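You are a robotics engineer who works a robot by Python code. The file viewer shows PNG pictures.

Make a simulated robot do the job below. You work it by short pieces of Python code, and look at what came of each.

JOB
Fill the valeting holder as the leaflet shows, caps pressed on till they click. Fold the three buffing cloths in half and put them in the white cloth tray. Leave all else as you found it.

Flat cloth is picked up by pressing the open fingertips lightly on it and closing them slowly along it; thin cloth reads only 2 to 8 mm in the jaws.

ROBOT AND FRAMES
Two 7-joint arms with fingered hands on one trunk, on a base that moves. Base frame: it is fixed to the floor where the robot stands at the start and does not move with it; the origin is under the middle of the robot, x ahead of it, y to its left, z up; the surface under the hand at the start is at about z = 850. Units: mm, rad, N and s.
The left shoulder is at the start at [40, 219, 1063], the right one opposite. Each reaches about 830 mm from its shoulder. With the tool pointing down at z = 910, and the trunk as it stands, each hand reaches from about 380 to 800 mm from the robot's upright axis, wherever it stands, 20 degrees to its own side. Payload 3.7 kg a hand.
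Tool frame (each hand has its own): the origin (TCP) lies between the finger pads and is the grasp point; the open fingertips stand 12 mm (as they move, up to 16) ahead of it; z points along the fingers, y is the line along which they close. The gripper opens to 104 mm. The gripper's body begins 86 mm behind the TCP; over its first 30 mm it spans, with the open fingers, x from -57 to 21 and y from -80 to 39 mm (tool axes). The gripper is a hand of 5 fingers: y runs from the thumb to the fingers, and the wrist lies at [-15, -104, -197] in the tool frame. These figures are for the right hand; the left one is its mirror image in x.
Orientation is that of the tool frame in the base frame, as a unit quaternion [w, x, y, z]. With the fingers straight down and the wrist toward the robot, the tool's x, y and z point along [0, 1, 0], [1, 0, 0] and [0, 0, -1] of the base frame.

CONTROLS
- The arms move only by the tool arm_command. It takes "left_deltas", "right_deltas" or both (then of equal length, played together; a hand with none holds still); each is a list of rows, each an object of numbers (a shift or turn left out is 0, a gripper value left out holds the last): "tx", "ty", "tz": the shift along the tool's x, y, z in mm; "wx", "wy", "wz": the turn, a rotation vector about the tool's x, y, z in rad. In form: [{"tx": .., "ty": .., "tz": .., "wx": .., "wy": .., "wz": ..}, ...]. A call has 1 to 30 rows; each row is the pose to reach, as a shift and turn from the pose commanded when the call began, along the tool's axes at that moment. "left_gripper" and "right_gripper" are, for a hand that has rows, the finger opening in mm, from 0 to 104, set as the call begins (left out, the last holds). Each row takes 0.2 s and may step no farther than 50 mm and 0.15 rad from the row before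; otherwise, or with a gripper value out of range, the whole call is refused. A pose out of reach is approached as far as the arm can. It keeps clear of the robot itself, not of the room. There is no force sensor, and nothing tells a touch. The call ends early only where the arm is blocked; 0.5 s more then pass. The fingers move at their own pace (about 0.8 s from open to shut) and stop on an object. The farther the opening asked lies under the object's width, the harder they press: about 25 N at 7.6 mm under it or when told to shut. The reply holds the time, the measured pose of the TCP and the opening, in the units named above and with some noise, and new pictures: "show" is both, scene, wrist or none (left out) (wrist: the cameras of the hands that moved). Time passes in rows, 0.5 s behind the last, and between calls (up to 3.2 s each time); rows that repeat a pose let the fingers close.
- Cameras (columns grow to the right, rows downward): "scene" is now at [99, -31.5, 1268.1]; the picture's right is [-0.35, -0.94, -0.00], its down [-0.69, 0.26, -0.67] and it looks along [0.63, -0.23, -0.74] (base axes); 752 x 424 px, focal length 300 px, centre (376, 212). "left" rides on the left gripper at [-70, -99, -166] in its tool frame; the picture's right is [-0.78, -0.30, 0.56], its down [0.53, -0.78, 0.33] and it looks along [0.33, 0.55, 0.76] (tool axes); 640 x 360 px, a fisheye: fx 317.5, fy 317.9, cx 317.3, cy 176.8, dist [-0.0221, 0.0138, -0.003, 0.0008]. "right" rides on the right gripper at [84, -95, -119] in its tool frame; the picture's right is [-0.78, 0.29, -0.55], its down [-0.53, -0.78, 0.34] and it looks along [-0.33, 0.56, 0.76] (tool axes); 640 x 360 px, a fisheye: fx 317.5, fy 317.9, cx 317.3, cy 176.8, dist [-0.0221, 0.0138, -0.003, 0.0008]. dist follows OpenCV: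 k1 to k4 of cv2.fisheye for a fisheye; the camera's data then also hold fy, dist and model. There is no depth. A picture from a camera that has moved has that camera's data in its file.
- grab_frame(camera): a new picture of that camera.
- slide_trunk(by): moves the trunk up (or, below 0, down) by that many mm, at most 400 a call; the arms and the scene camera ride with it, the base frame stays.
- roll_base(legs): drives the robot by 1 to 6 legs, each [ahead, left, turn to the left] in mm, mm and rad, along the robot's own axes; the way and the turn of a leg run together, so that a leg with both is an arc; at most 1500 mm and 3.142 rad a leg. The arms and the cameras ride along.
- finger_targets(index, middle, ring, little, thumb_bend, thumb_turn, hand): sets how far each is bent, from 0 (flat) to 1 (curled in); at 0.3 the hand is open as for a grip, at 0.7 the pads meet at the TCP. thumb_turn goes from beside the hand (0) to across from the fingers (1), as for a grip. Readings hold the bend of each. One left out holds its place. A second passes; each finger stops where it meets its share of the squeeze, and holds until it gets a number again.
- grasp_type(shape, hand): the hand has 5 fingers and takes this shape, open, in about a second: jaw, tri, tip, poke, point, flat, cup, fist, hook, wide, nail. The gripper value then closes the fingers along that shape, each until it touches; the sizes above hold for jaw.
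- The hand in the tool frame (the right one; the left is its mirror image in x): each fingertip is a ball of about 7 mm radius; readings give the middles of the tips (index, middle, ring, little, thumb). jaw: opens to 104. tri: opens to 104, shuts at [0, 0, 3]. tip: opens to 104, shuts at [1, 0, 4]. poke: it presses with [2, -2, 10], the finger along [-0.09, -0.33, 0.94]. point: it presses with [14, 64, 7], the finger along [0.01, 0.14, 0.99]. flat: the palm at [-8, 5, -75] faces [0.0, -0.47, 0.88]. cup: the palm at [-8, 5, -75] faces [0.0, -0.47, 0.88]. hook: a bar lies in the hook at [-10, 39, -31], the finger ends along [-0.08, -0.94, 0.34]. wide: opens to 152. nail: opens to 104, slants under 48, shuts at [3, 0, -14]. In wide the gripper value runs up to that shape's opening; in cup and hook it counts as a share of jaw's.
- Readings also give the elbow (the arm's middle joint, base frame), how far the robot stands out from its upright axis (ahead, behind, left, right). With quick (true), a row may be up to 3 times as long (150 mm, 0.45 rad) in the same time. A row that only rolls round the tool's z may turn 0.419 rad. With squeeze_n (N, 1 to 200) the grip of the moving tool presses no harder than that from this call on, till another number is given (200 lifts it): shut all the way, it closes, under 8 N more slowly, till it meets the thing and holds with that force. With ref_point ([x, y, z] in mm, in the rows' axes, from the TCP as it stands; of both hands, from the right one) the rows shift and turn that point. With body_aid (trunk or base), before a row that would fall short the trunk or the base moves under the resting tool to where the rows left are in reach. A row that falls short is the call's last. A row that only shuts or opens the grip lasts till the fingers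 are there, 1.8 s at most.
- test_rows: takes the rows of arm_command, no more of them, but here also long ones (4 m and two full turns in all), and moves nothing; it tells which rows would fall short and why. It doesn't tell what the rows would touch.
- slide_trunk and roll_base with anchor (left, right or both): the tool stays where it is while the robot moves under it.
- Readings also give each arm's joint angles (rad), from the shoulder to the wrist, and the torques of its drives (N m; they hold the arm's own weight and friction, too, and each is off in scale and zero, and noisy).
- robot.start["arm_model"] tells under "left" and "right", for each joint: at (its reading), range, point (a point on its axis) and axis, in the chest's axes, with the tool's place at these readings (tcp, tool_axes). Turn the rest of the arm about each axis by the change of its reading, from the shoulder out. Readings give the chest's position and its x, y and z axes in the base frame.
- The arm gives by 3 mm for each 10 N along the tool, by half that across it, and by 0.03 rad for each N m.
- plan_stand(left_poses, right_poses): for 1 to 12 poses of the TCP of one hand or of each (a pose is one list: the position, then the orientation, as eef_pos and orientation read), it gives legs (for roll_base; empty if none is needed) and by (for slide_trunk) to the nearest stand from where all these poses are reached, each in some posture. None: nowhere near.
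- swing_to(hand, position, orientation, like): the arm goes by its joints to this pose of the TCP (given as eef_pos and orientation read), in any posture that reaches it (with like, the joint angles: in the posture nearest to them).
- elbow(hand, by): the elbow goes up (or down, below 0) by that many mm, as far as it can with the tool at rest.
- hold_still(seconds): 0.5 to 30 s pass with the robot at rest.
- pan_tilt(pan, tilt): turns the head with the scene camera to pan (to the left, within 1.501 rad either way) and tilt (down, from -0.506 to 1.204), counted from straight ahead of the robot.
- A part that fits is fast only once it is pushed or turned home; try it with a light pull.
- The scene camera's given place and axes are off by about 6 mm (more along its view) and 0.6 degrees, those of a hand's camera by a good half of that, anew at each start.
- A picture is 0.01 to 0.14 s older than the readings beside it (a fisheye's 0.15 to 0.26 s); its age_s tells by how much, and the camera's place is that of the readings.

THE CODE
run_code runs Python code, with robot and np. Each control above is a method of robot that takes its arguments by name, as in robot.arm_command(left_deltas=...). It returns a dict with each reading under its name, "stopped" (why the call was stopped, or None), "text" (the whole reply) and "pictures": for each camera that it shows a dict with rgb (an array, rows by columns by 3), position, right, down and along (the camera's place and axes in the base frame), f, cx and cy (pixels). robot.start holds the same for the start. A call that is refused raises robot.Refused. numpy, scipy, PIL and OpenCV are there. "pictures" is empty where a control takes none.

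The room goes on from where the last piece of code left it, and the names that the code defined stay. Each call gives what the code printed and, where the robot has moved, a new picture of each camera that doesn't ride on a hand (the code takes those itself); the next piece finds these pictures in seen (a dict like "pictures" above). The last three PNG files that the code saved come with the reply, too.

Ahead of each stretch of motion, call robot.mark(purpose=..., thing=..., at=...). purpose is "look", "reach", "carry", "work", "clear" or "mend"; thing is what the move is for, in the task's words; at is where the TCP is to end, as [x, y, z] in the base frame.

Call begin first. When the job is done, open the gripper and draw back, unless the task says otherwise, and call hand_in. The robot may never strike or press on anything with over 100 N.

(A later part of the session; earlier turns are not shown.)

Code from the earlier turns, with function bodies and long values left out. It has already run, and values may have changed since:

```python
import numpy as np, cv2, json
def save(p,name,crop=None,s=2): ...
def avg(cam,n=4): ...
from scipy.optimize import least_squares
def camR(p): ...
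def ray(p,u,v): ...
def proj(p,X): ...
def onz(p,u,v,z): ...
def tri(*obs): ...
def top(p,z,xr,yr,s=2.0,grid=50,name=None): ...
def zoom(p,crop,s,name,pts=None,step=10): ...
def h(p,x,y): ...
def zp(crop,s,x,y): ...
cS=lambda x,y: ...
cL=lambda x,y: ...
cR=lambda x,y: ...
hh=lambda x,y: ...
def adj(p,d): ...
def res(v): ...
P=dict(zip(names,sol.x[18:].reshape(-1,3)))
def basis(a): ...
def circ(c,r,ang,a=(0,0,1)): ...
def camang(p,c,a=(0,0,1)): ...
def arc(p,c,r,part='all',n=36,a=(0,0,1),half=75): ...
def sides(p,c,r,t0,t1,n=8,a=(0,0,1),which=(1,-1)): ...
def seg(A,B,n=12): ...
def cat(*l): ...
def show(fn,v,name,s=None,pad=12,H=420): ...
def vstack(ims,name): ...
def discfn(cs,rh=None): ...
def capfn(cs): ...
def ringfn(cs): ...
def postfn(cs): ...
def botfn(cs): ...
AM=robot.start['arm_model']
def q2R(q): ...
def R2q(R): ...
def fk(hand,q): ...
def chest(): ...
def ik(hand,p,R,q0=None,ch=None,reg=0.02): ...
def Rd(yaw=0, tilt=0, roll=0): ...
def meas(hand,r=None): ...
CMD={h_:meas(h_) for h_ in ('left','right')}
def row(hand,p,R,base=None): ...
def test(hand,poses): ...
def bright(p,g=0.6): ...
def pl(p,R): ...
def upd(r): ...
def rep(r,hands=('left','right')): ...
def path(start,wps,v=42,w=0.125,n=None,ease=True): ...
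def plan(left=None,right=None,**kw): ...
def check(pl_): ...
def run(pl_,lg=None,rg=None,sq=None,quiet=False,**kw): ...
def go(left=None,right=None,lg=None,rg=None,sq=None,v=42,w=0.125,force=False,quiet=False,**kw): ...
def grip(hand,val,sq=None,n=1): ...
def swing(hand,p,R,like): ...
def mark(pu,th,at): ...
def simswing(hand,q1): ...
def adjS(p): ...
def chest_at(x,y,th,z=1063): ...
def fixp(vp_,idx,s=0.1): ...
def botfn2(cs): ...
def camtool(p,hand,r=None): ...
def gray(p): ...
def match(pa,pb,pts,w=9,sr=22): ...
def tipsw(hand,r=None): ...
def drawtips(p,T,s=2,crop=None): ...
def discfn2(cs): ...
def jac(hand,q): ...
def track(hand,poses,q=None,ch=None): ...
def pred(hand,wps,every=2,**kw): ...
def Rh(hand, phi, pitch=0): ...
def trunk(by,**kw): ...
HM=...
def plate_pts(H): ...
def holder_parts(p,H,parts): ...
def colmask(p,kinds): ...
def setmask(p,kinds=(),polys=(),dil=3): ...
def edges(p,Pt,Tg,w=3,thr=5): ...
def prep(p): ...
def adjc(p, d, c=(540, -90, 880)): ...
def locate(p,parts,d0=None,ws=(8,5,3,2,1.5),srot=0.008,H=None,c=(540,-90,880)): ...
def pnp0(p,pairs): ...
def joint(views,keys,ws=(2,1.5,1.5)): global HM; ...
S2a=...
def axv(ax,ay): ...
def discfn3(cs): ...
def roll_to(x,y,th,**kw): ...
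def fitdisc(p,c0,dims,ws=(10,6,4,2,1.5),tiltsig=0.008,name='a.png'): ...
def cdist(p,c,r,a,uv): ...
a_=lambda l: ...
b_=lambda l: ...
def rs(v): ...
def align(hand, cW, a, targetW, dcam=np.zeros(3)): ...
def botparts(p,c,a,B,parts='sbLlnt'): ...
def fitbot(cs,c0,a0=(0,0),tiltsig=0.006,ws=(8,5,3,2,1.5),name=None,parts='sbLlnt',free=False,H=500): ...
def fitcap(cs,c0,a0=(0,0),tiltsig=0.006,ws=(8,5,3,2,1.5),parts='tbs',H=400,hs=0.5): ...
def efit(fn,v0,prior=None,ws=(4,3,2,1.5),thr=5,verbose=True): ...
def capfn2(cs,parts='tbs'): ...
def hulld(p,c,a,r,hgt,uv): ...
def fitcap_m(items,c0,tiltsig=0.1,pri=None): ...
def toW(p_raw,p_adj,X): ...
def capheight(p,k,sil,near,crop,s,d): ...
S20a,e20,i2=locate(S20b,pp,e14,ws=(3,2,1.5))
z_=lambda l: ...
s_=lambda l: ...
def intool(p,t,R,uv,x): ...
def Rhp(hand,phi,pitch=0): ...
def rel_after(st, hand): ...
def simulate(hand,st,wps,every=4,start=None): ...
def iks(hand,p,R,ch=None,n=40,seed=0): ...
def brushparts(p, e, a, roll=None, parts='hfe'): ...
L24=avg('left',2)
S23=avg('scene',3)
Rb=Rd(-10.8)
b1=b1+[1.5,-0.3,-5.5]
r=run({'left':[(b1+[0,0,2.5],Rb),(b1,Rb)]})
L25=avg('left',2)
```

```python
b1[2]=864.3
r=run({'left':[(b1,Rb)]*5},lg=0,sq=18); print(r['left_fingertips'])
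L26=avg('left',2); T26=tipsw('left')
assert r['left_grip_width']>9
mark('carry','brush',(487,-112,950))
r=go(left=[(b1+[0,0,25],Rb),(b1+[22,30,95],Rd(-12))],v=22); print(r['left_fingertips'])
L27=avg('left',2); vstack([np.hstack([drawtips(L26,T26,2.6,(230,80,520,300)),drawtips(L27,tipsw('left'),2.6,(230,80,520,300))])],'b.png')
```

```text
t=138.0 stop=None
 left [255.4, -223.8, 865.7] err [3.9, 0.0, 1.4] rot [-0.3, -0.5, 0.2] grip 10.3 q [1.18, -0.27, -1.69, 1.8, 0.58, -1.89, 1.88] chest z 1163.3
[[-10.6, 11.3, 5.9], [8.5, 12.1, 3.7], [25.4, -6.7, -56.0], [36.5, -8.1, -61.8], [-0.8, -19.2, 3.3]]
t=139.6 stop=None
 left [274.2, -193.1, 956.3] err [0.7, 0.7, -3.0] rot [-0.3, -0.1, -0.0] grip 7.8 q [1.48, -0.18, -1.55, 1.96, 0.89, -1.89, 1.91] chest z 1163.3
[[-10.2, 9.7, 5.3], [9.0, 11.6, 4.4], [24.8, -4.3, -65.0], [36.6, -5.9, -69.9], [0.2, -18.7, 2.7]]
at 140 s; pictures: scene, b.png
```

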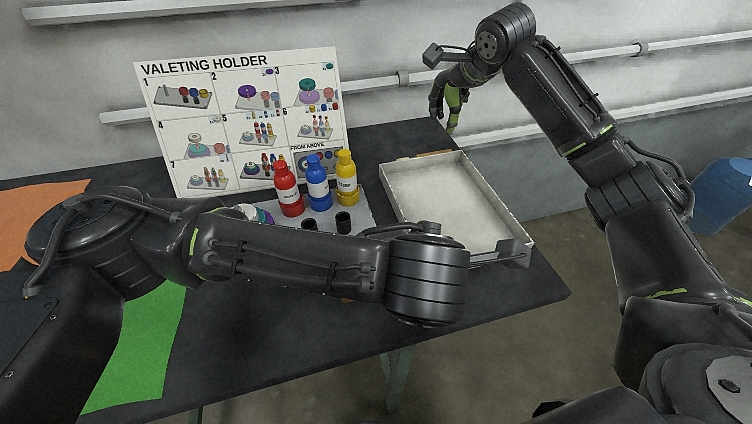

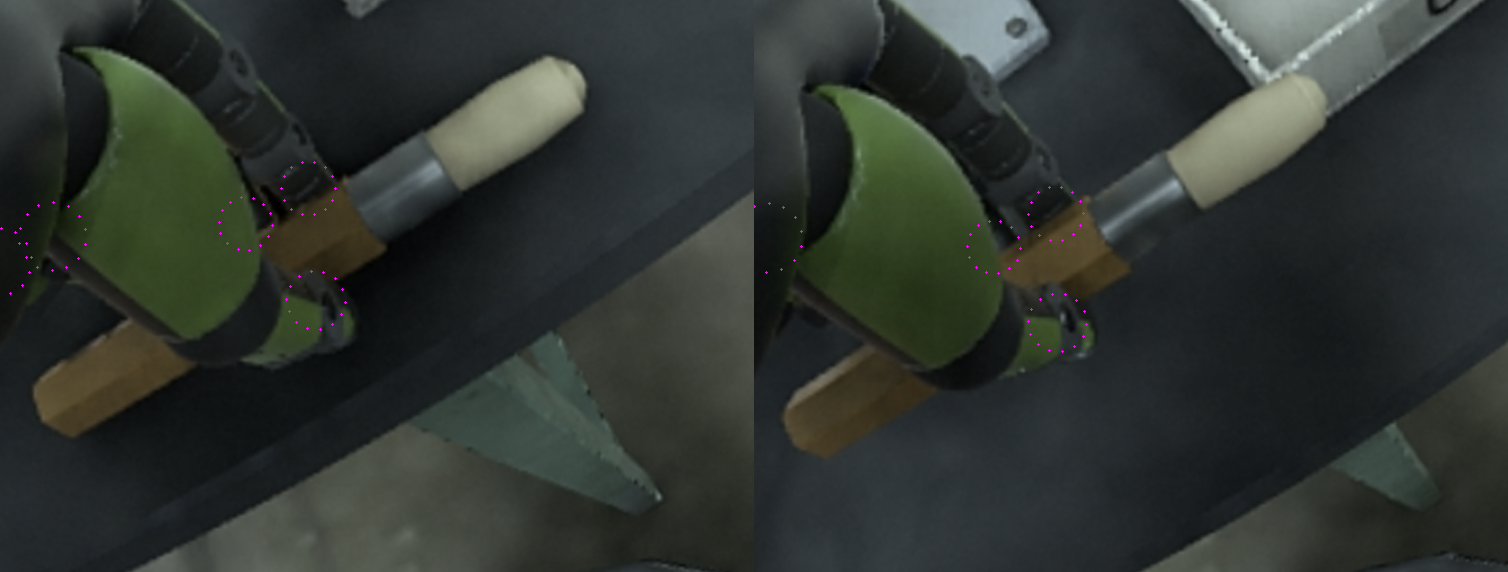

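```python
c,C=chest(); rgL=np.array(AM['left']['range'])
def jlin(hand,q0,q1,n=7):
    sg=-1 if hand=='left' else 1
    for t in np.linspace(0,1,n):
        p,R,pts=fk(hand,q0+(q1-q0)*t); p=c+C@p; R=C@R
        print('    ',p.round(),'bristle',(p+sg*81*R[:,0]).round(),'end',(p-sg*83*R[:,0]).round(),'elbow',(c+C@pts[3]).round(),'wrist',(c+C@pts[5]).round())
Rt=Rh('left',-68); pt=np.array([484,-110,1012])
for mid in [((390,-120,1000),Rd(-50,0,-30)),((400,-120,1005),Rd(-45,0,-50)),((400,-110,1005),Rd(-30,0,-45))]:
    o=pred('left',[mid,(pt,Rt),(pt-[0,0,62],Rt)],every=2); print()
```

```text
[ 286. -185.  964.] q [ 1.48 -0.09 -1.52  2.    0.89 -1.81  1.83] elbow [ 348.  114. 1137.] wrist [ 194. -135. 1162.] e 0.0
   [ 326. -156.  980.] q [ 1.45  0.22 -1.43  2.09  0.93 -1.5   1.54] elbow [ 357.  211. 1128.] wrist [ 265.  -64. 1174.] e 0.0
   [ 362. -132.  992.] q [ 1.38  0.44 -1.33  2.03  1.13 -1.19  1.15] elbow [ 344.  281. 1114.] wrist [ 337.   -6. 1175.] e 0.0
   [ 389. -120. 1000.] q [ 1.32  0.52 -1.25  1.85  1.47 -1.01  0.68] elbow [ 332.  307. 1098.] wrist [ 406.   31. 1164.] e 0.0
   [ 411. -117. 1003.] q [ 1.22  0.6  -1.21  1.89  1.37 -0.84  0.81] elbow [ 315.  332. 1077.] wrist [ 407.   61. 1139.] e 0.0
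   [ 432. -115. 1006.] q [ 1.1   0.66 -1.17  1.94  1.18 -0.68  1.04] elbow [ 296.  349. 1053.] wrist [ 399.   80. 1111.] e 0.0
   [ 451. -113. 1008.] q [ 0.94  0.66 -1.07  1.98  0.88 -0.59  1.34] elbow [ 275.  353. 1017.] wrist [ 386.   89. 1081.] e 0.0
   [ 466. -111. 1010.] q [ 0.71  0.58 -0.89  2.01  0.54 -0.59  1.61] elbow [244. 336. 964.] wrist [ 369.   85. 1052.] e 0.0
   [ 478. -110. 1011.] q [ 0.47  0.42 -0.72  2.03  0.23 -0.62  1.77] elbow [201. 296. 908.] wrist [ 347.   71. 1026.] e 0.0
   [ 484. -110. 1012.] q [ 0.27  0.2  -0.59  2.03 -0.06 -0.62  1.87] elbow [146. 235. 866.] wrist [ 323.   45. 1004.] e 0.0
   [ 484. -110.  971.] q [ 0.13  0.1  -0.54  1.94 -0.21 -0.46  1.91] elbow [102. 209. 852.] wrist [313.  34. 956.] e 0.0
   [ 484. -110.  950.] q [ 0.1   0.09 -0.53  1.89 -0.23 -0.38  1.92] elbow [ 93. 208. 850.] wrist [313.  34. 935.] e 0.0

   [ 284. -186.  964.] q [ 1.48 -0.09 -1.52  2.    0.89 -1.82  1.86] elbow [ 348.  112. 1135.] wrist [ 193. -135. 1162.] e 0.0
   [ 319. -163.  978.] q [ 1.42  0.2  -1.42  2.11  0.9  -1.53  1.66] elbow [ 356.  206. 1119.] wrist [ 257.  -66. 1170.] e 0.0
   [ 351. -142.  991.] q [ 1.33  0.43 -1.31  2.08  1.04 -1.21  1.38] elbow [ 341.  280. 1098.] wrist [ 322.   -5. 1166.] e 0.0
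   [ 379. -127. 1001.] q [ 1.24  0.56 -1.23  1.95  1.34 -0.95  1.  ] elbow [ 322.  319. 1080.] wrist [ 386.   41. 1148.] e 0.0
   [ 402. -120. 1005.] q [ 1.14  0.58 -1.14  1.77  1.69 -0.85  0.59] elbow [ 310.  326. 1055.] wrist [ 438.   70. 1118.] e 0.0
   [ 423. -117. 1007.] q [ 1.05  0.65 -1.13  1.85  1.53 -0.63  0.81] elbow [ 292.  348. 1041.] wrist [ 422.   90. 1093.] e 0.0
   [ 444. -114. 1009.] q [ 0.95  0.68 -1.1   1.92  1.16 -0.47  1.19] elbow [ 274.  358. 1021.] wrist [ 401.   98. 1068.] e 0.0
   [ 462. -112. 1011.] q [ 0.71  0.6  -0.9   1.97  0.69 -0.49  1.56] elbow [243. 341. 966.] wrist [ 378.   92. 1043.] e 0.0
   [ 476. -111. 1012.] q [ 0.46  0.42 -0.7   2.01  0.32 -0.57  1.73] elbow [197. 296. 905.] wrist [ 352.   75. 1021.] e 0.0
   [ 483. -110. 1012.] q [ 0.25  0.17 -0.56  2.03 -0.01 -0.6   1.81] elbow [139. 227. 863.] wrist [ 324.   46. 1002.] e 0.0
   [ 484. -110.  971.] q [ 0.12  0.07 -0.52  1.94 -0.16 -0.45  1.84] elbow [ 97. 202. 851.] wrist [313.  34. 956.] e 0.0
   [ 484. -110.  950.] q [ 0.09  0.07 -0.51  1.89 -0.18 -0.38  1.84] elbow [ 88. 201. 849.] wrist [313.  34. 935.] e 0.0

   [ 287. -183.  965.] q [ 1.48 -0.08 -1.52  2.02  0.88 -1.82  1.87] elbow [ 349.  116. 1135.] wrist [ 194. -132. 1162.] e 0.0
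   [ 330. -149.  983.] q [ 1.41  0.26 -1.41  2.15  0.87 -1.52  1.71] elbow [ 355.  224. 1118.] wrist [ 260.  -48. 1170.] e 0.0
   [ 368. -122.  997.] q [ 1.31  0.53 -1.3   2.14  0.97 -1.17  1.47] elbow [ 331.  308. 1095.] wrist [ 323.   22. 1162.] e 0.0
   [ 398. -110. 1005.] q [ 1.21  0.66 -1.23  2.01  1.22 -0.85  1.17] elbow [ 307.  347. 1077.] wrist [ 380.   69. 1137.] e 0.0
   [ 422. -110. 1007.] q [ 1.08  0.69 -1.17  2.03  1.02 -0.7   1.37] elbow [ 289.  359. 1049.] wrist [ 377.   85. 1107.] e 0.0
   [ 446. -110. 1009.] q [ 0.89  0.67 -1.05  2.05  0.68 -0.64  1.64] elbow [ 267.  355. 1007.] wrist [ 367.   88. 1077.] e 0.0
   [ 466. -110. 1011.] q [ 0.66  0.56 -0.89  2.05  0.34 -0.65  1.86] elbow [235. 331. 952.] wrist [ 352.   79. 1046.] e 0.0
   [ 480. -110. 1012.] q [ 0.43  0.38 -0.74  2.04  0.02 -0.65  1.99] elbow [191. 286. 898.] wrist [ 334.   59. 1018.] e 0.0
   [ 484. -110. 1008.] q [ 0.25  0.18 -0.63  2.02 -0.26 -0.61  2.08] elbow [138. 230. 863.] wrist [313.  34. 993.] e 0.0
   [ 484. -110.  950.] q [ 0.14  0.15 -0.6   1.89 -0.36 -0.41  2.11] elbow [106. 225. 854.] wrist [313.  34. 935.] e 0.0
at 140 s; pictures: none, as the robot has not moved
```

```python
for mid in [((375,-150,1010),Rd(-62,0,-45)),((360,-150,1005),Rd(-55,0,-50))]:
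    o=track('left',path(CMD['left'],[mid])); qm=o[-1][0]; print('mid',qm,o[-1][1].round())
    q1,e,el=ik('left',pt,Rt,[1.25,0.5,-1.75,1.95,2.55,1.1,0.25],reg=0.05); print('goal',q1,e,el); jlin('left',qm,q1)
o=track('left',path((pt,Rt),[((487,-112,948),Rt)]),q=q1); print(o[-1])
```

```text
mid [ 1.2   0.38 -1.12  1.59  1.82 -1.09  0.31] [ 334.  267. 1061.]
goal [ 1.23  0.56 -1.78  2.03  2.59  1.12  0.23] 0.00020574491580107866 [ 317.36  319.06 1065.92]
     [ 375. -150. 1010.] bristle [ 324. -177. 1067.] end [ 427. -122.  951.] elbow [ 334.  267. 1061.] wrist [ 459.   13. 1139.]
     [ 366. -190. 1036.] bristle [ 321. -207. 1101.] end [ 412. -173.  969.] elbow [ 332.  275. 1062.] wrist [ 437.    6. 1115.]
     [ 370. -213. 1061.] bristle [ 333. -221. 1133.] end [ 407. -205.  987.] elbow [ 330.  284. 1063.] wrist [ 414.    4. 1091.]
     [ 389. -218. 1076.] bristle [ 362. -219. 1152.] end [ 417. -216.  998.] elbow [ 327.  292. 1063.] wrist [ 391.    6. 1065.]
     [ 421. -203. 1074.] bristle [ 403. -201. 1153.] end [ 439. -205.  993.] elbow [ 324.  301. 1064.] wrist [ 366.   11. 1041.]
     [ 456. -167. 1051.] bristle [ 448. -165. 1132.] end [ 465. -170.  969.] elbow [ 321.  310. 1065.] wrist [ 340.   21. 1018.]
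     [ 484. -110. 1012.] bristle [ 484. -110. 1093.] end [ 484. -110.  929.] elbow [ 317.  319. 1066.] wrist [313.  34. 997.]
mid [ 1.14  0.46 -1.14  1.73  1.76 -0.95  0.48] [ 322.  290. 1049.]
goal [ 1.23  0.56 -1.78  2.03  2.59  1.12  0.23] 0.00020574491580107866 [ 317.36  319.06 1065.92]
     [ 360. -150. 1005.] bristle [ 317. -180. 1067.] end [ 404. -119.  941.] elbow [ 322.  290. 1049.] wrist [ 432.   28. 1120.]
     [ 350. -185. 1036.] bristle [ 313. -201. 1106.] end [ 388. -168.  964.] elbow [ 322.  295. 1052.] wrist [ 413.   20. 1100.]
     [ 356. -204. 1063.] bristle [ 327. -210. 1139.] end [ 386. -198.  986.] elbow [ 321.  299. 1055.] wrist [ 394.   16. 1079.]
     [ 379. -207. 1079.] bristle [ 358. -206. 1157.] end [ 401. -209.  999.] elbow [ 321.  304. 1057.] wrist [ 375.   15. 1057.]
     [ 414. -194. 1075.] bristle [ 400. -189. 1155.] end [ 428. -199.  994.] elbow [ 320.  309. 1060.] wrist [ 355.   18. 1036.]
     [ 453. -162. 1052.] bristle [ 446. -157. 1132.] end [ 460. -166.  969.] elbow [ 319.  314. 1063.] wrist [ 334.   25. 1016.]
     [ 484. -110. 1012.] bristle [ 484. -110. 1093.] end [ 484. -110.  929.] elbow [ 317.  319. 1066.] wrist [313.  34. 997.]
(array([ 1.11,  0.52, -1.83,  1.88,  2.42,  1.09,  0.35]), array([ 307.79,  307.99, 1031.89]), array([316.33,  31.8 , 932.92]), np.float64(2.6478849581143977e-12))
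at 140 s; pictures: none, as the robot has not moved
```

```python
r=go(left=[mid])
r=swing('left',pt,Rt,q1); print(r['left_fingertips'],r['left_elbow'])
L28=avg('left',3); S24=avg('scene',4); R25=avg('right',2); vstack([drawtips(L28,tipsw('left'))],'b.png'); zoom(S24,(230,130,400,280),6,'a.png'); save(R25,'c.png',s=1.5)
```

```text
t=142.3 stop=None
 left [360.7, -149.7, 1002.7] err [0.7, 0.3, -2.3] rot [0.1, -0.0, -0.1] grip 7.8 q [1.14, 0.47, -1.15, 1.74, 1.76, -0.94, 0.48] chest z 1163.1
t=146.3 stop=None
 left [484.3, -109.7, 1011.7] err [0.3, 0.3, -0.3] rot [0.1, -0.1, 0.1] grip 7.8 q [1.17, 0.57, -1.71, 2.03, 2.58, 1.09, 0.18] chest z 1164.0
[[-10.2, 9.7, 5.3], [9.0, 11.6, 4.4], [24.8, -4.3, -65.0], [36.6, -5.9, -69.9], [0.2, -18.7, 2.7]] [309.0, 323.1, 1053.0]
at 146 s; pictures: scene, b.png, a.png, c.png
```

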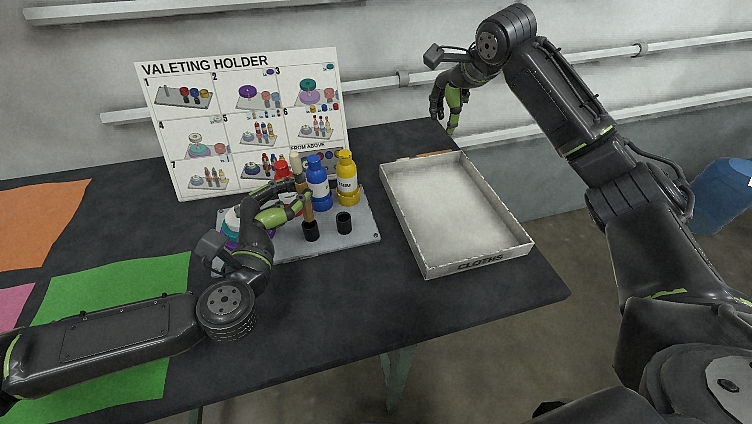

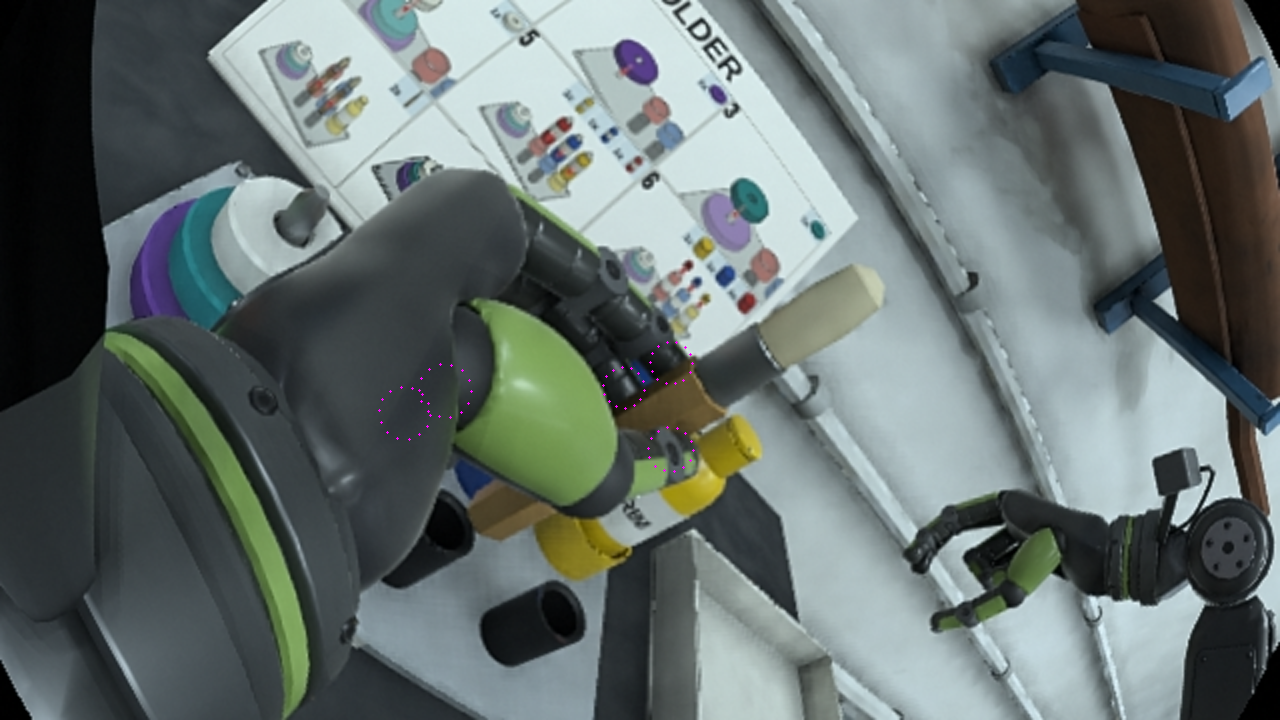

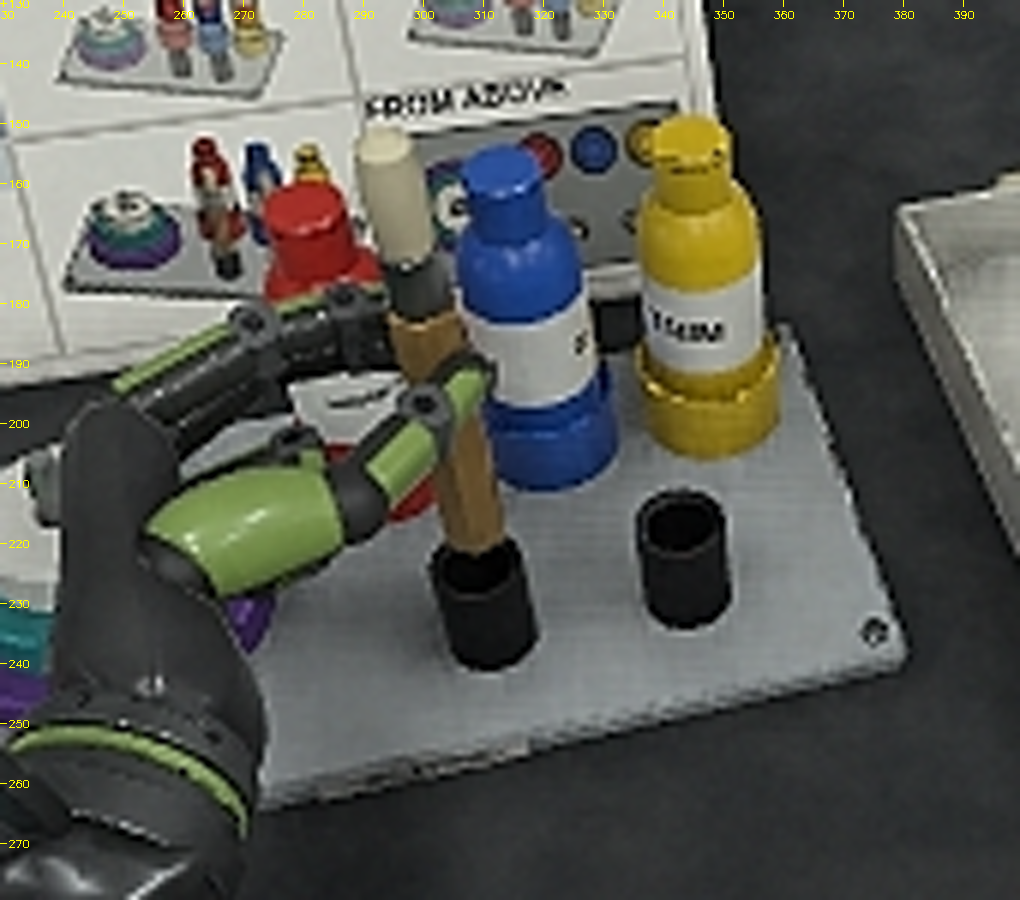

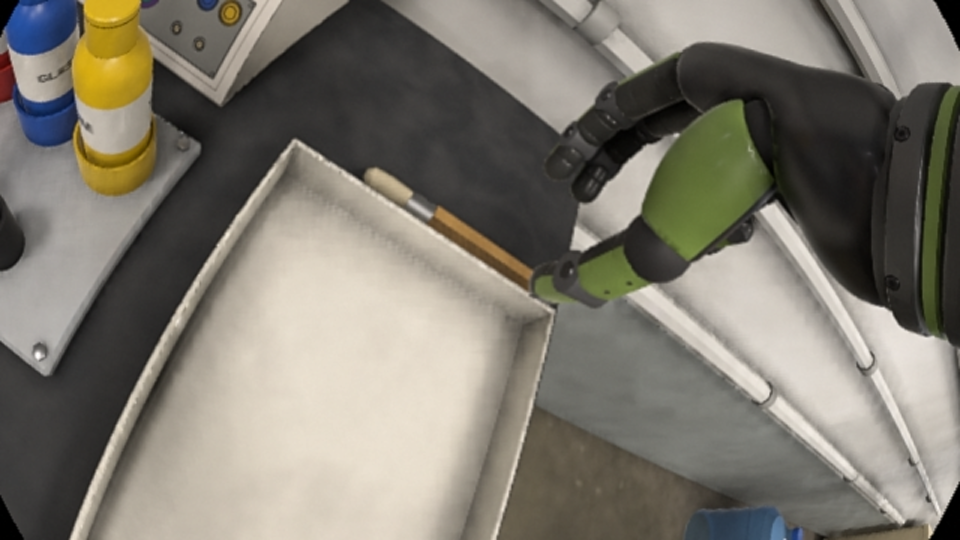

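```python
setmask(L28,('thumb','teal','purple'),[np.array([(0,0),(100,0),(105,330),(220,325),(330,250),(430,170),(520,180),(700,340),(700,480),(540,520),(500,540),(468,520),(440,490),(400,570),(362,595),(350,650),(290,720),(0,720)])/2,np.array([(590,515),(700,430),(740,480),(630,545)])/2],dil=2)
d0=pnp0(L28,[(P['scrBL'],hh(243,170)),(np.r_[HM['post'],945],hh(321,196)),(np.r_[HM['tubeL'],905.7],hh(448,523)),(np.r_[HM['tubeR'],905.7],hh(560,612))]); print(d0)
L28a,d28,i1=locate(L28,['lowY','tubeL','tubeR','plate','post56-68'],d0,ws=(4,3,2,1.5),srot=0.005)
S24b=adjS(S24); setmask(S24b,('thumb','teal','purple'),[[(200,195),(290,175),(312,185),(314,222),(300,222),(275,225),(275,290),(200,290)],[(306,165),(326,165),(328,195),(308,195)],[(335,160),(355,160),(356,190),(337,190)]],dil=1)
S24a,e24,i2=locate(S24b,['lowB','lowY','tubeL','tubeR','plate'],e20,ws=(3,2,1.5),srot=0.005)
vstack([np.hstack([i1,i2])],'a.png'); zoom(L28,(195,120,455,300),5.5,'b.png'); zoom(S24,(275,145,335,245),10,'c.png')
```

```text
[-1.63 -1.11 -1.49 -0.   -0.   -0.  ]
  n 110 / 192 inl 89 med px 0.20
  cam corr [-2.  -1.5  0.1] [ 0.12  0.55 -0.55]
  n 124 / 188 inl 119 med px 0.13
  cam corr [-1.   0.2  1.5] [ 0.19  0.05 -0.19]
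at 146 s; pictures: a.png, b.png, c.png
```

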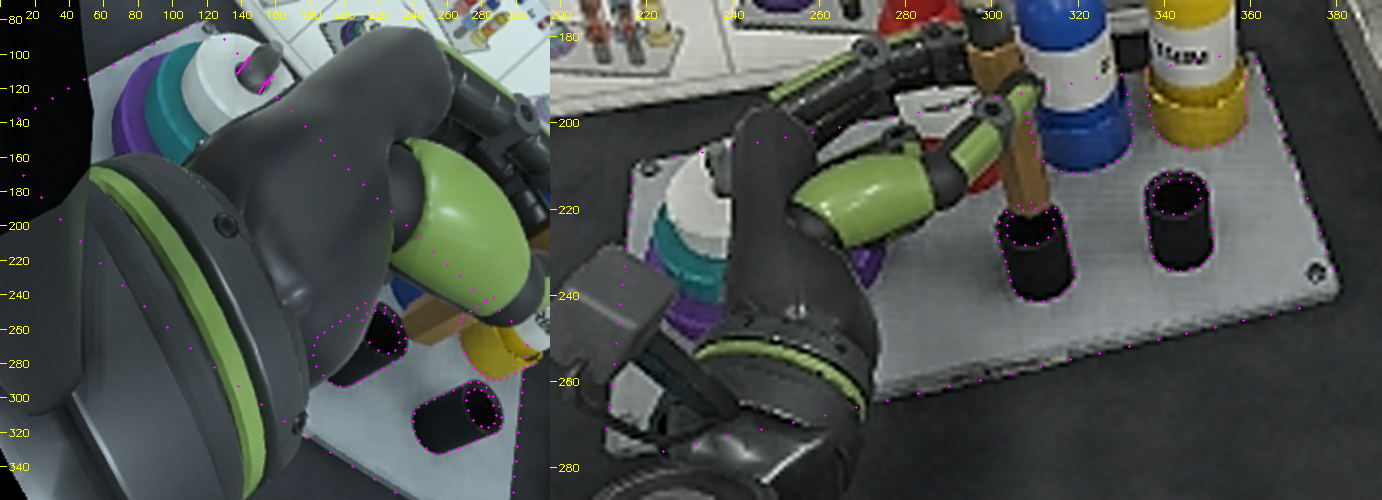

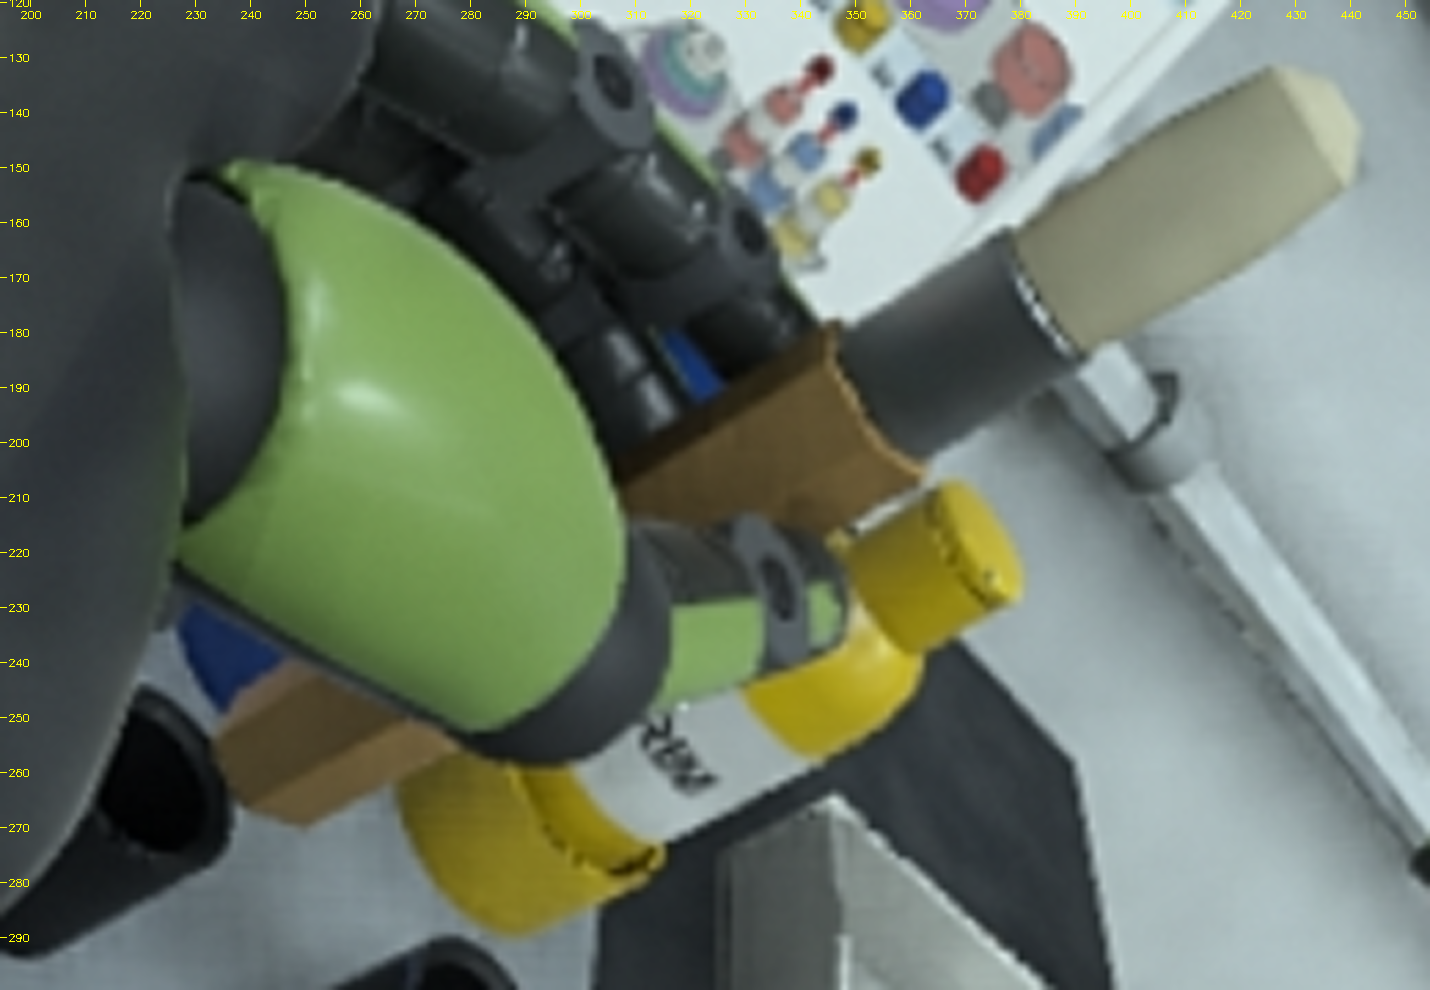

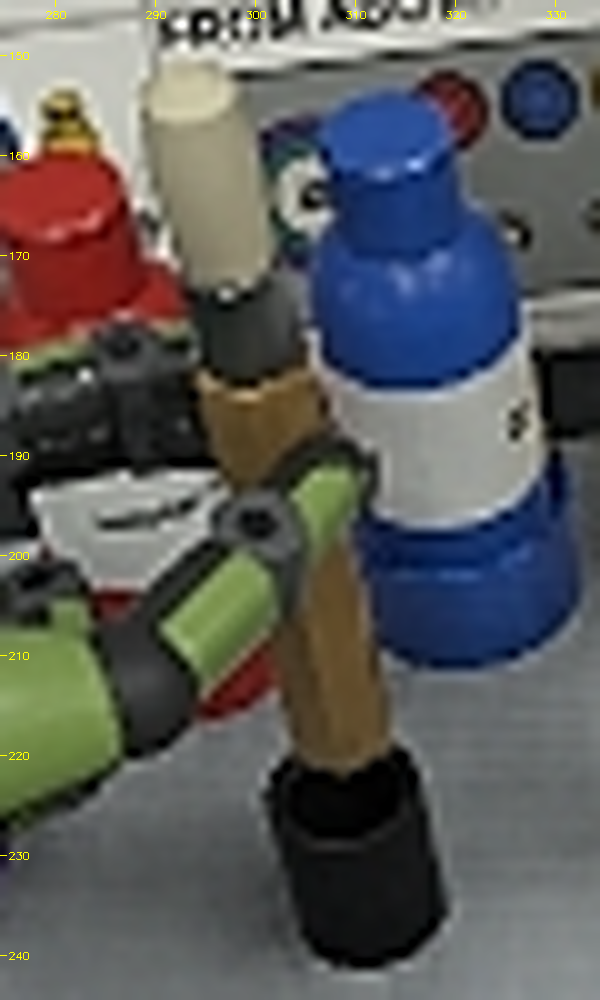

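```python
from scipy.spatial import ConvexHull
def hd(p,X,uv):
    eq=ConvexHull(proj(p,X)).equations; return (np.array(uv)@eq[:,:2].T+eq[:,2]).max(1)
def brushX(v):
    e=v[:3]; a=axv(*v[3:5]); an=v[5]+np.arange(6)*np.pi/3
    Hx=np.vstack([circ(e+s*a,r,an,a)[0] for s,r in ((0,8.2),(2.5,10),(103,10))])
    Fx=np.vstack([circ(e+s*a,8,np.linspace(0,6.28,40),a)[0] for s in (100,127)])
    return Hx,Fx,e+v[6]*a
def fitbrush(items,e0):
    best=None
    for ro in (0,0.35,0.7):
        def rs(v):
            Hx,Fx,T=brushX(v); o=[[(v[6]-158)/2]]
            for p,hs,fs,tp in items:
                o.append(hd(p,Hx,hs))
                if len(fs): o.append(hd(p,Fx,fs))
                if tp is not None: o.append(proj(p,T)-tp)
            return np.concatenate(o)
        so=least_squares(rs,[*e0,0,0,ro,158],loss='soft_l1',f_scale=.5,x_scale=[1,1,1,.01,.01,.1,1])
        if best is None or so.cost<best.cost: best=so
    v=best.x; cov=np.linalg.pinv(best.jac.T@best.jac)*0.16
    print('end',v[:3],'tilt',np.degrees(v[3:5]).round(1),'roll %.0f len %.1f'%(np.degrees(v[5]),v[6]),'rms %.2f'%np.sqrt(np.mean(best.fun**2)),'sd',np.sqrt(np.diag(cov))[:5]*[1,1,1,57,57]); return v
z_=lambda l:np.array([zp((195,120),5.5,x,y) for x,y in l]); s_=lambda l:np.array([zp((275,145),10,x,y) for x,y in l])
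itL=(L28a,z_([(213,738),(240,808),(300,826),(285,662),(390,785),(450,753),(620,457),(720,390),(830,322),(925,478),(860,520)]),z_([(850,328),(1000,232),(935,455),(1075,368)]),z_([(1312,128)])[0])
itS=(S24a,s_([(300,757),(340,772),(385,755),(283,670),(293,740),(368,610),(388,720),(198,385),(215,460),(315,375),(330,420)]),s_([(190,310),(290,290),(303,350)]),s_([(190,92)])[0])
t,R=meas('left'); tW=toW(L28,L28a,t); print('TCP',tW,'tube',HM['tubeL'])
fitbrush([itL],tW-[0,0,83]); v=fitbrush([itL,itS],tW-[0,0,83])
Hx,Fx,T=brushX(v); vstack([np.hstack([zoom(L28a,(195,120,455,300),3.5,None,np.vstack([Hx,T])),zoom(S24a,(275,145,335,245),6.3,None,np.vstack([Hx,T]))])],'a.png')
```

```text
TCP [ 483.35 -110.94 1012.27] tube [ 486.82 -111.26]
end [ 475.48 -111.65  932.87] tilt [-4.   1.8] roll 48 len 157.0 rms 0.39 sd [0.61 0.53 0.6  0.65 0.54]
end [ 477.26 -112.96  931.02] tilt [-1.9 -0. ] roll -15 len 158.5 rms 0.50 sd [0.41 0.31 0.35 0.24 0.2 ]
at 146 s; pictures: a.png
```

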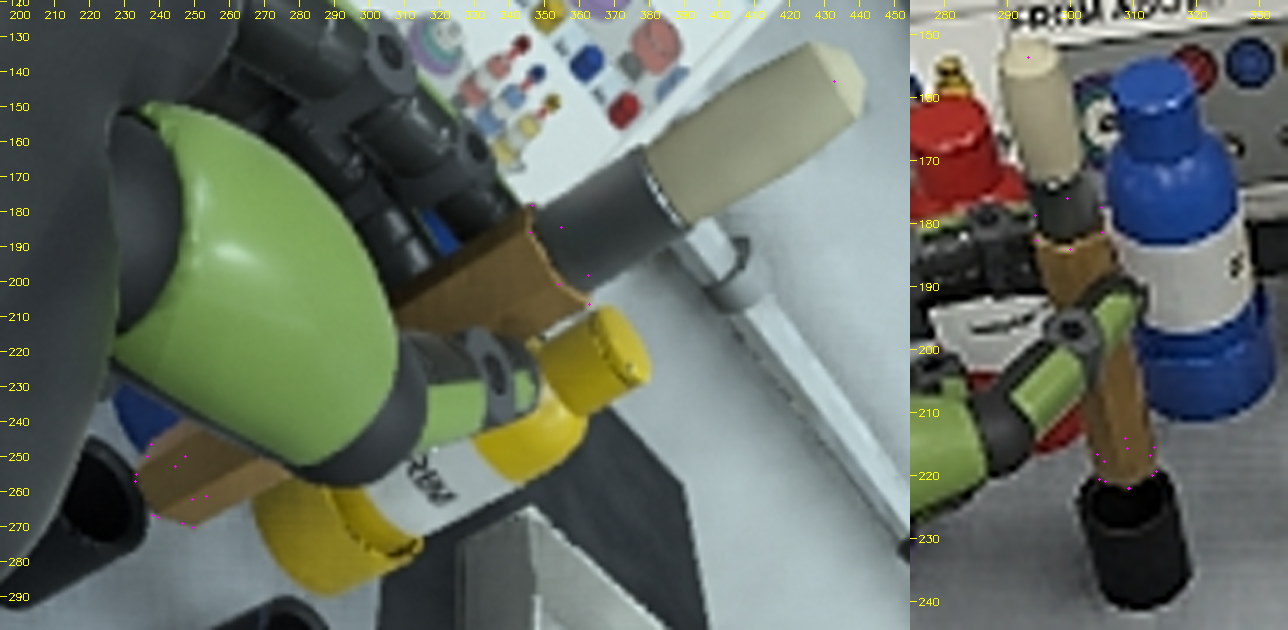

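```python
p1,Rt=align('left',v[:3],axv(*v[3:5]),[*HM['tubeL'],910.5],tW-CMD['left'][0]); print(p1-CMD['left'][0])
r=go(left=[(p1+[0,0,8],Rt),(p1,Rt)],v=9)
L29=avg('left',3); S25=avg('scene',5)
L29a=adjc(L29,d28); S25a=adjc(adjS(S25),e24)
tp=np.vstack([circ(np.r_[HM['tubeL'],905.7],11.25,np.linspace(0,6.28,24))[0]])
zoom(L29a,(195,215,295,300),9,'b.png',tp); zoom(S25a,(290,195,330,245),16,'c.png',tp)
```

```text
[ 12.19   1.72 -20.76]
t=147.6 stop=None
 left [496.4, -108.5, 990.6] err [0.2, -0.2, -0.6] rot [0.2, -0.3, 0.1] grip 7.8 q [1.14, 0.57, -1.71, 1.97, 2.57, 1.04, 0.22] chest z 1163.9
at 148 s; pictures: scene, b.png, c.png
```

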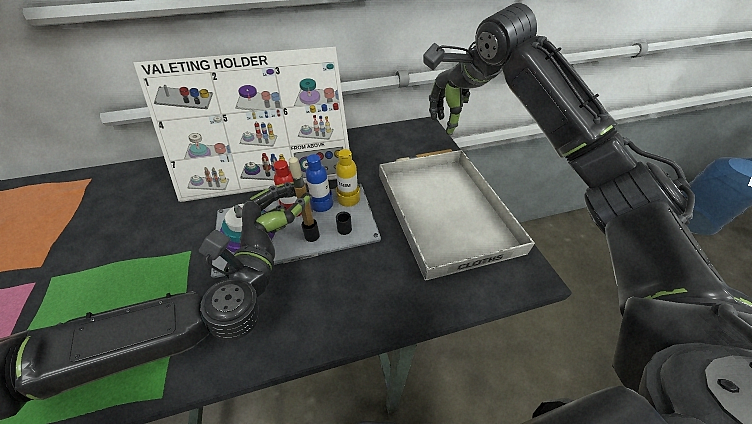

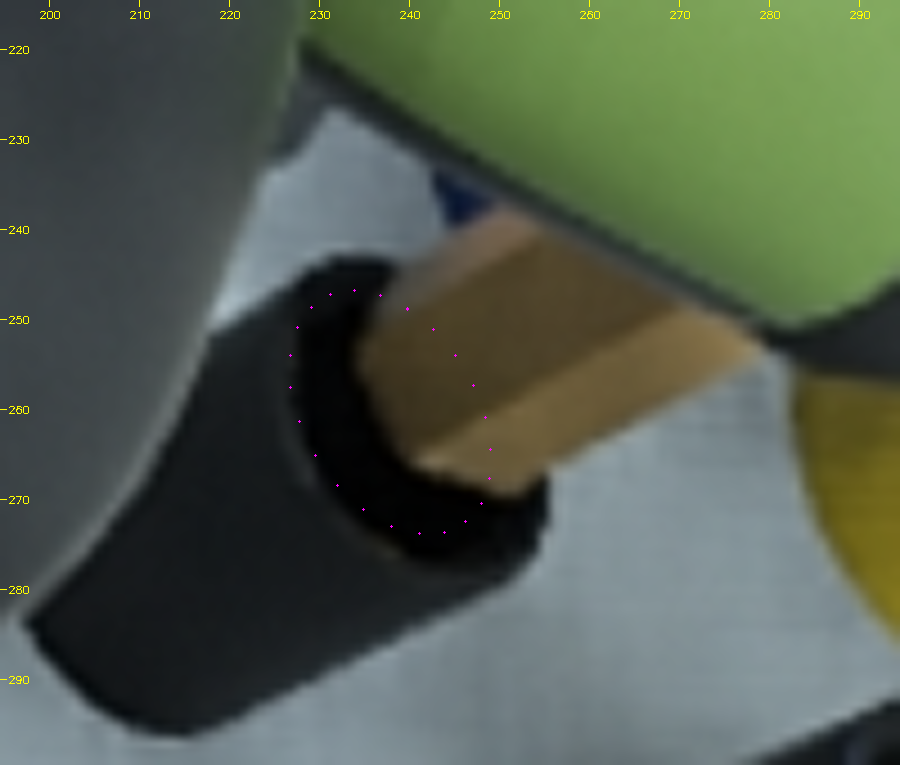

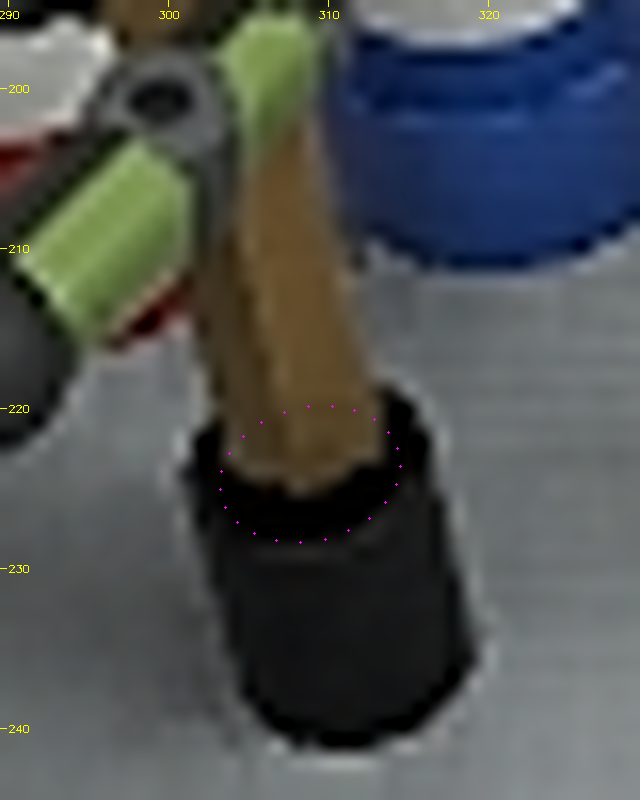

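```python
p1=p1+[-1.0,-0.5,0]
r=go(left=[(p1+[0,0,-2],Rt),(p1+[0,0,-18],Rt)],v=6); print(r['left_fingertips'])
if r['left_eef_pos'][2]-CMD['left'][0][2]<1.5:
    p2=p1+[0,0,-41]; r=go(left=[(p2,Rt)],v=10); print(r['left_fingertips'],r['left_elbow'])
L30=avg('left',2); S26=avg('scene',3); vstack([np.hstack([zoom(L30,(195,120,455,300),3.5,None),zoom(S26,(265,155,345,255),6.3,None)])],'a.png')
```

```text
t=148.8 stop=None
 left [495.6, -108.7, 972.7] err [0.4, 0.1, -0.5] rot [0.2, -0.3, 0.1] grip 7.0 q [1.1, 0.56, -1.72, 1.93, 2.52, 1.03, 0.24] chest z 1163.9
[[-8.1, 8.6, 5.1], [9.2, 9.5, 3.5], [25.2, -3.9, -65.5], [36.6, -5.9, -69.9], [0.2, -18.7, 2.7]]
t=149.9 stop=None
 left [495.4, -108.4, 950.7] err [0.2, 0.4, 0.5] rot [0.1, -0.4, 0.1] grip 7.0 q [1.07, 0.54, -1.75, 1.88, 2.45, 1.03, 0.3] chest z 1163.8
[[-8.1, 8.6, 5.1], [9.2, 9.5, 3.5], [25.2, -3.9, -65.5], [36.6, -5.9, -69.9], [0.2, -18.7, 2.7]] [299.0, 315.9, 1025.9]
at 150 s; pictures: scene, a.png
```

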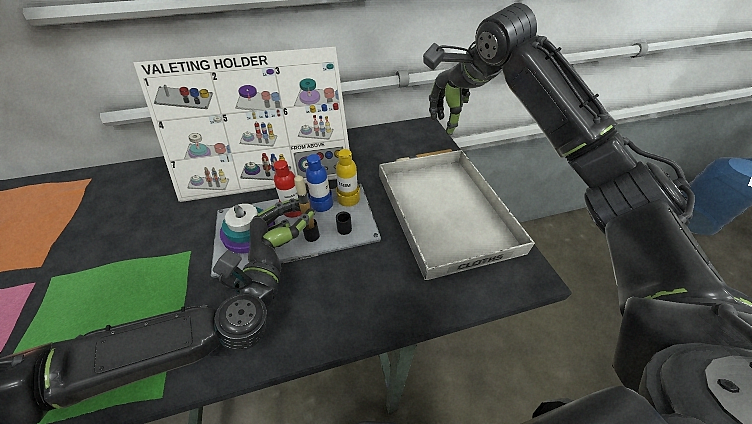

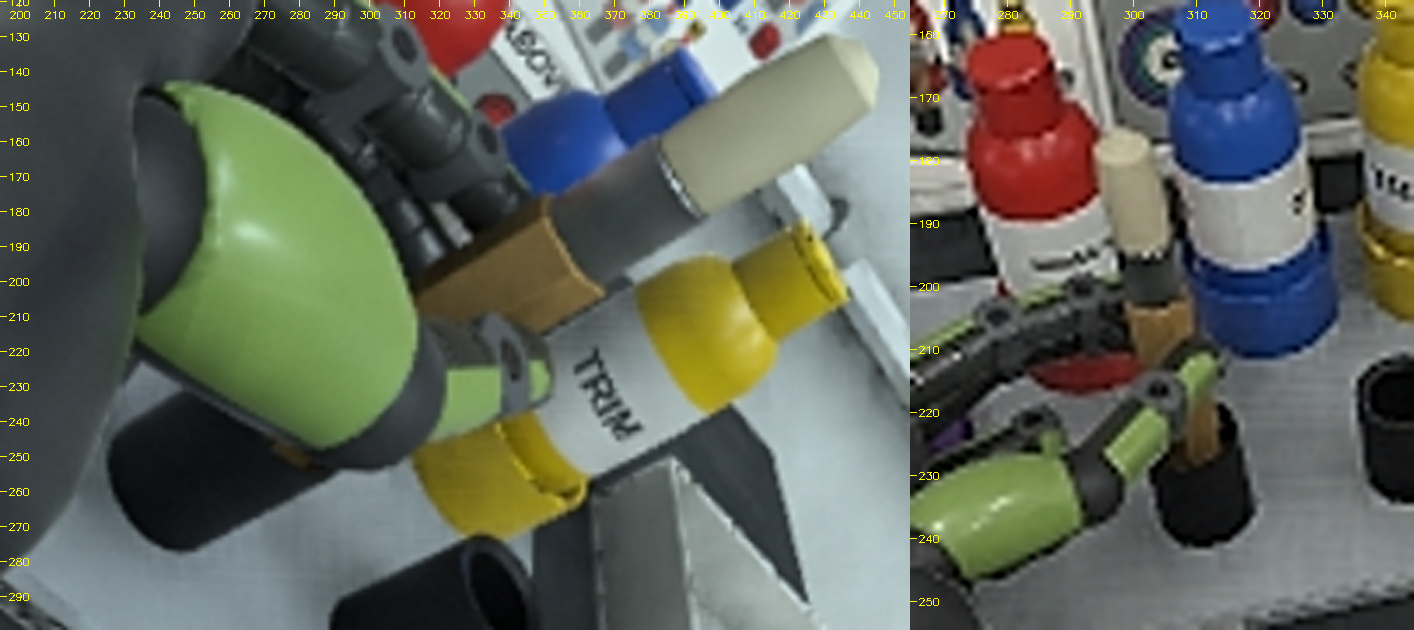

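```python
mark('clear','brush',p2-60*Rt[:,2]+[0,0,90])
r=grip('left',42)
r=go(left=[(p2-26*Rt[:,2]+[0,0,12],Rt),(p2-75*Rt[:,2]-15*Rt[:,1]+[0,0,85],Rt)])
S2a['mask']=None
top(S2a,858,(200,1050),(-650,900),s=1.0,name='a.png')
q0=np.array(r['left_joint angles']); c,C=chest()
q1,e,el=ik('left',(440,290,1030),Rd(-15),[1.4,0.9,-1.2,2.0,1.2,-1.35,0.8],reg=0.05); print(q1,e,el); jlin('left',q0,q1,9)
```

```text
t=151.4 stop=None
 left [495.3, -109.0, 950.1] err [0.1, -0.2, -0.1] rot [0.1, -0.3, 0.2] grip 42.4 q [1.07, 0.54, -1.75, 1.88, 2.45, 1.03, 0.3] chest z 1163.8
t=152.7 stop=None
 left [453.9, -44.9, 1037.0] err [0.7, -0.0, 0.4] rot [-0.0, 0.1, -0.1] grip 42.1 q [1.21, 0.82, -1.72, 2.28, 2.63, 1.08, 0.16] chest z 1163.9
[ 1.4   1.5  -1.17  2.11  1.39 -1.2   0.48] 0.0015500472686535143 [ 115.12  505.55 1164.73]
     [ 454.  -42. 1038.] bristle [ 457.  -42. 1119.] end [451. -42. 955.] elbow [ 279.  391. 1079.] wrist [ 283.  102. 1028.]
     [ 444.  -49. 1081.] bristle [ 433.  -48. 1162.] end [455. -49. 999.] elbow [ 265.  411. 1092.] wrist [ 306.  124. 1047.]
     [ 426.  -47. 1105.] bristle [ 403.  -51. 1182.] end [ 450.  -44. 1025.] elbow [ 249.  430. 1104.] wrist [ 326.  149. 1067.]
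     [ 410.  -36. 1105.] bristle [ 376.  -47. 1178.] end [ 445.  -23. 1031.] elbow [ 231.  447. 1116.] wrist [ 341.  177. 1090.]
     [ 404.  -10. 1088.] bristle [ 361.  -34. 1152.] end [ 448.   15. 1022.] elbow [ 211.  463. 1128.] wrist [ 353.  206. 1115.]
     [ 410.   35. 1061.] bristle [ 363.   -4. 1114.] end [ 458.   75. 1007.] elbow [ 189.  477. 1139.] wrist [ 359.  237. 1142.]
     [ 425.  102. 1036.] bristle [ 379.   46. 1074.] end [472. 158. 998.] elbow [ 166.  489. 1149.] wrist [ 359.  269. 1170.]
     [ 439.  189. 1024.] bristle [ 402.  119. 1044.] end [ 477.  260. 1004.] elbow [ 141.  498. 1157.] wrist [ 354.  300. 1198.]
     [ 440.  290. 1030.] bristle [ 419.  212. 1030.] end [ 461.  370. 1030.] elbow [ 115.  506. 1165.] wrist [ 343.  332. 1227.]
at 153 s; pictures: scene, a.png
```

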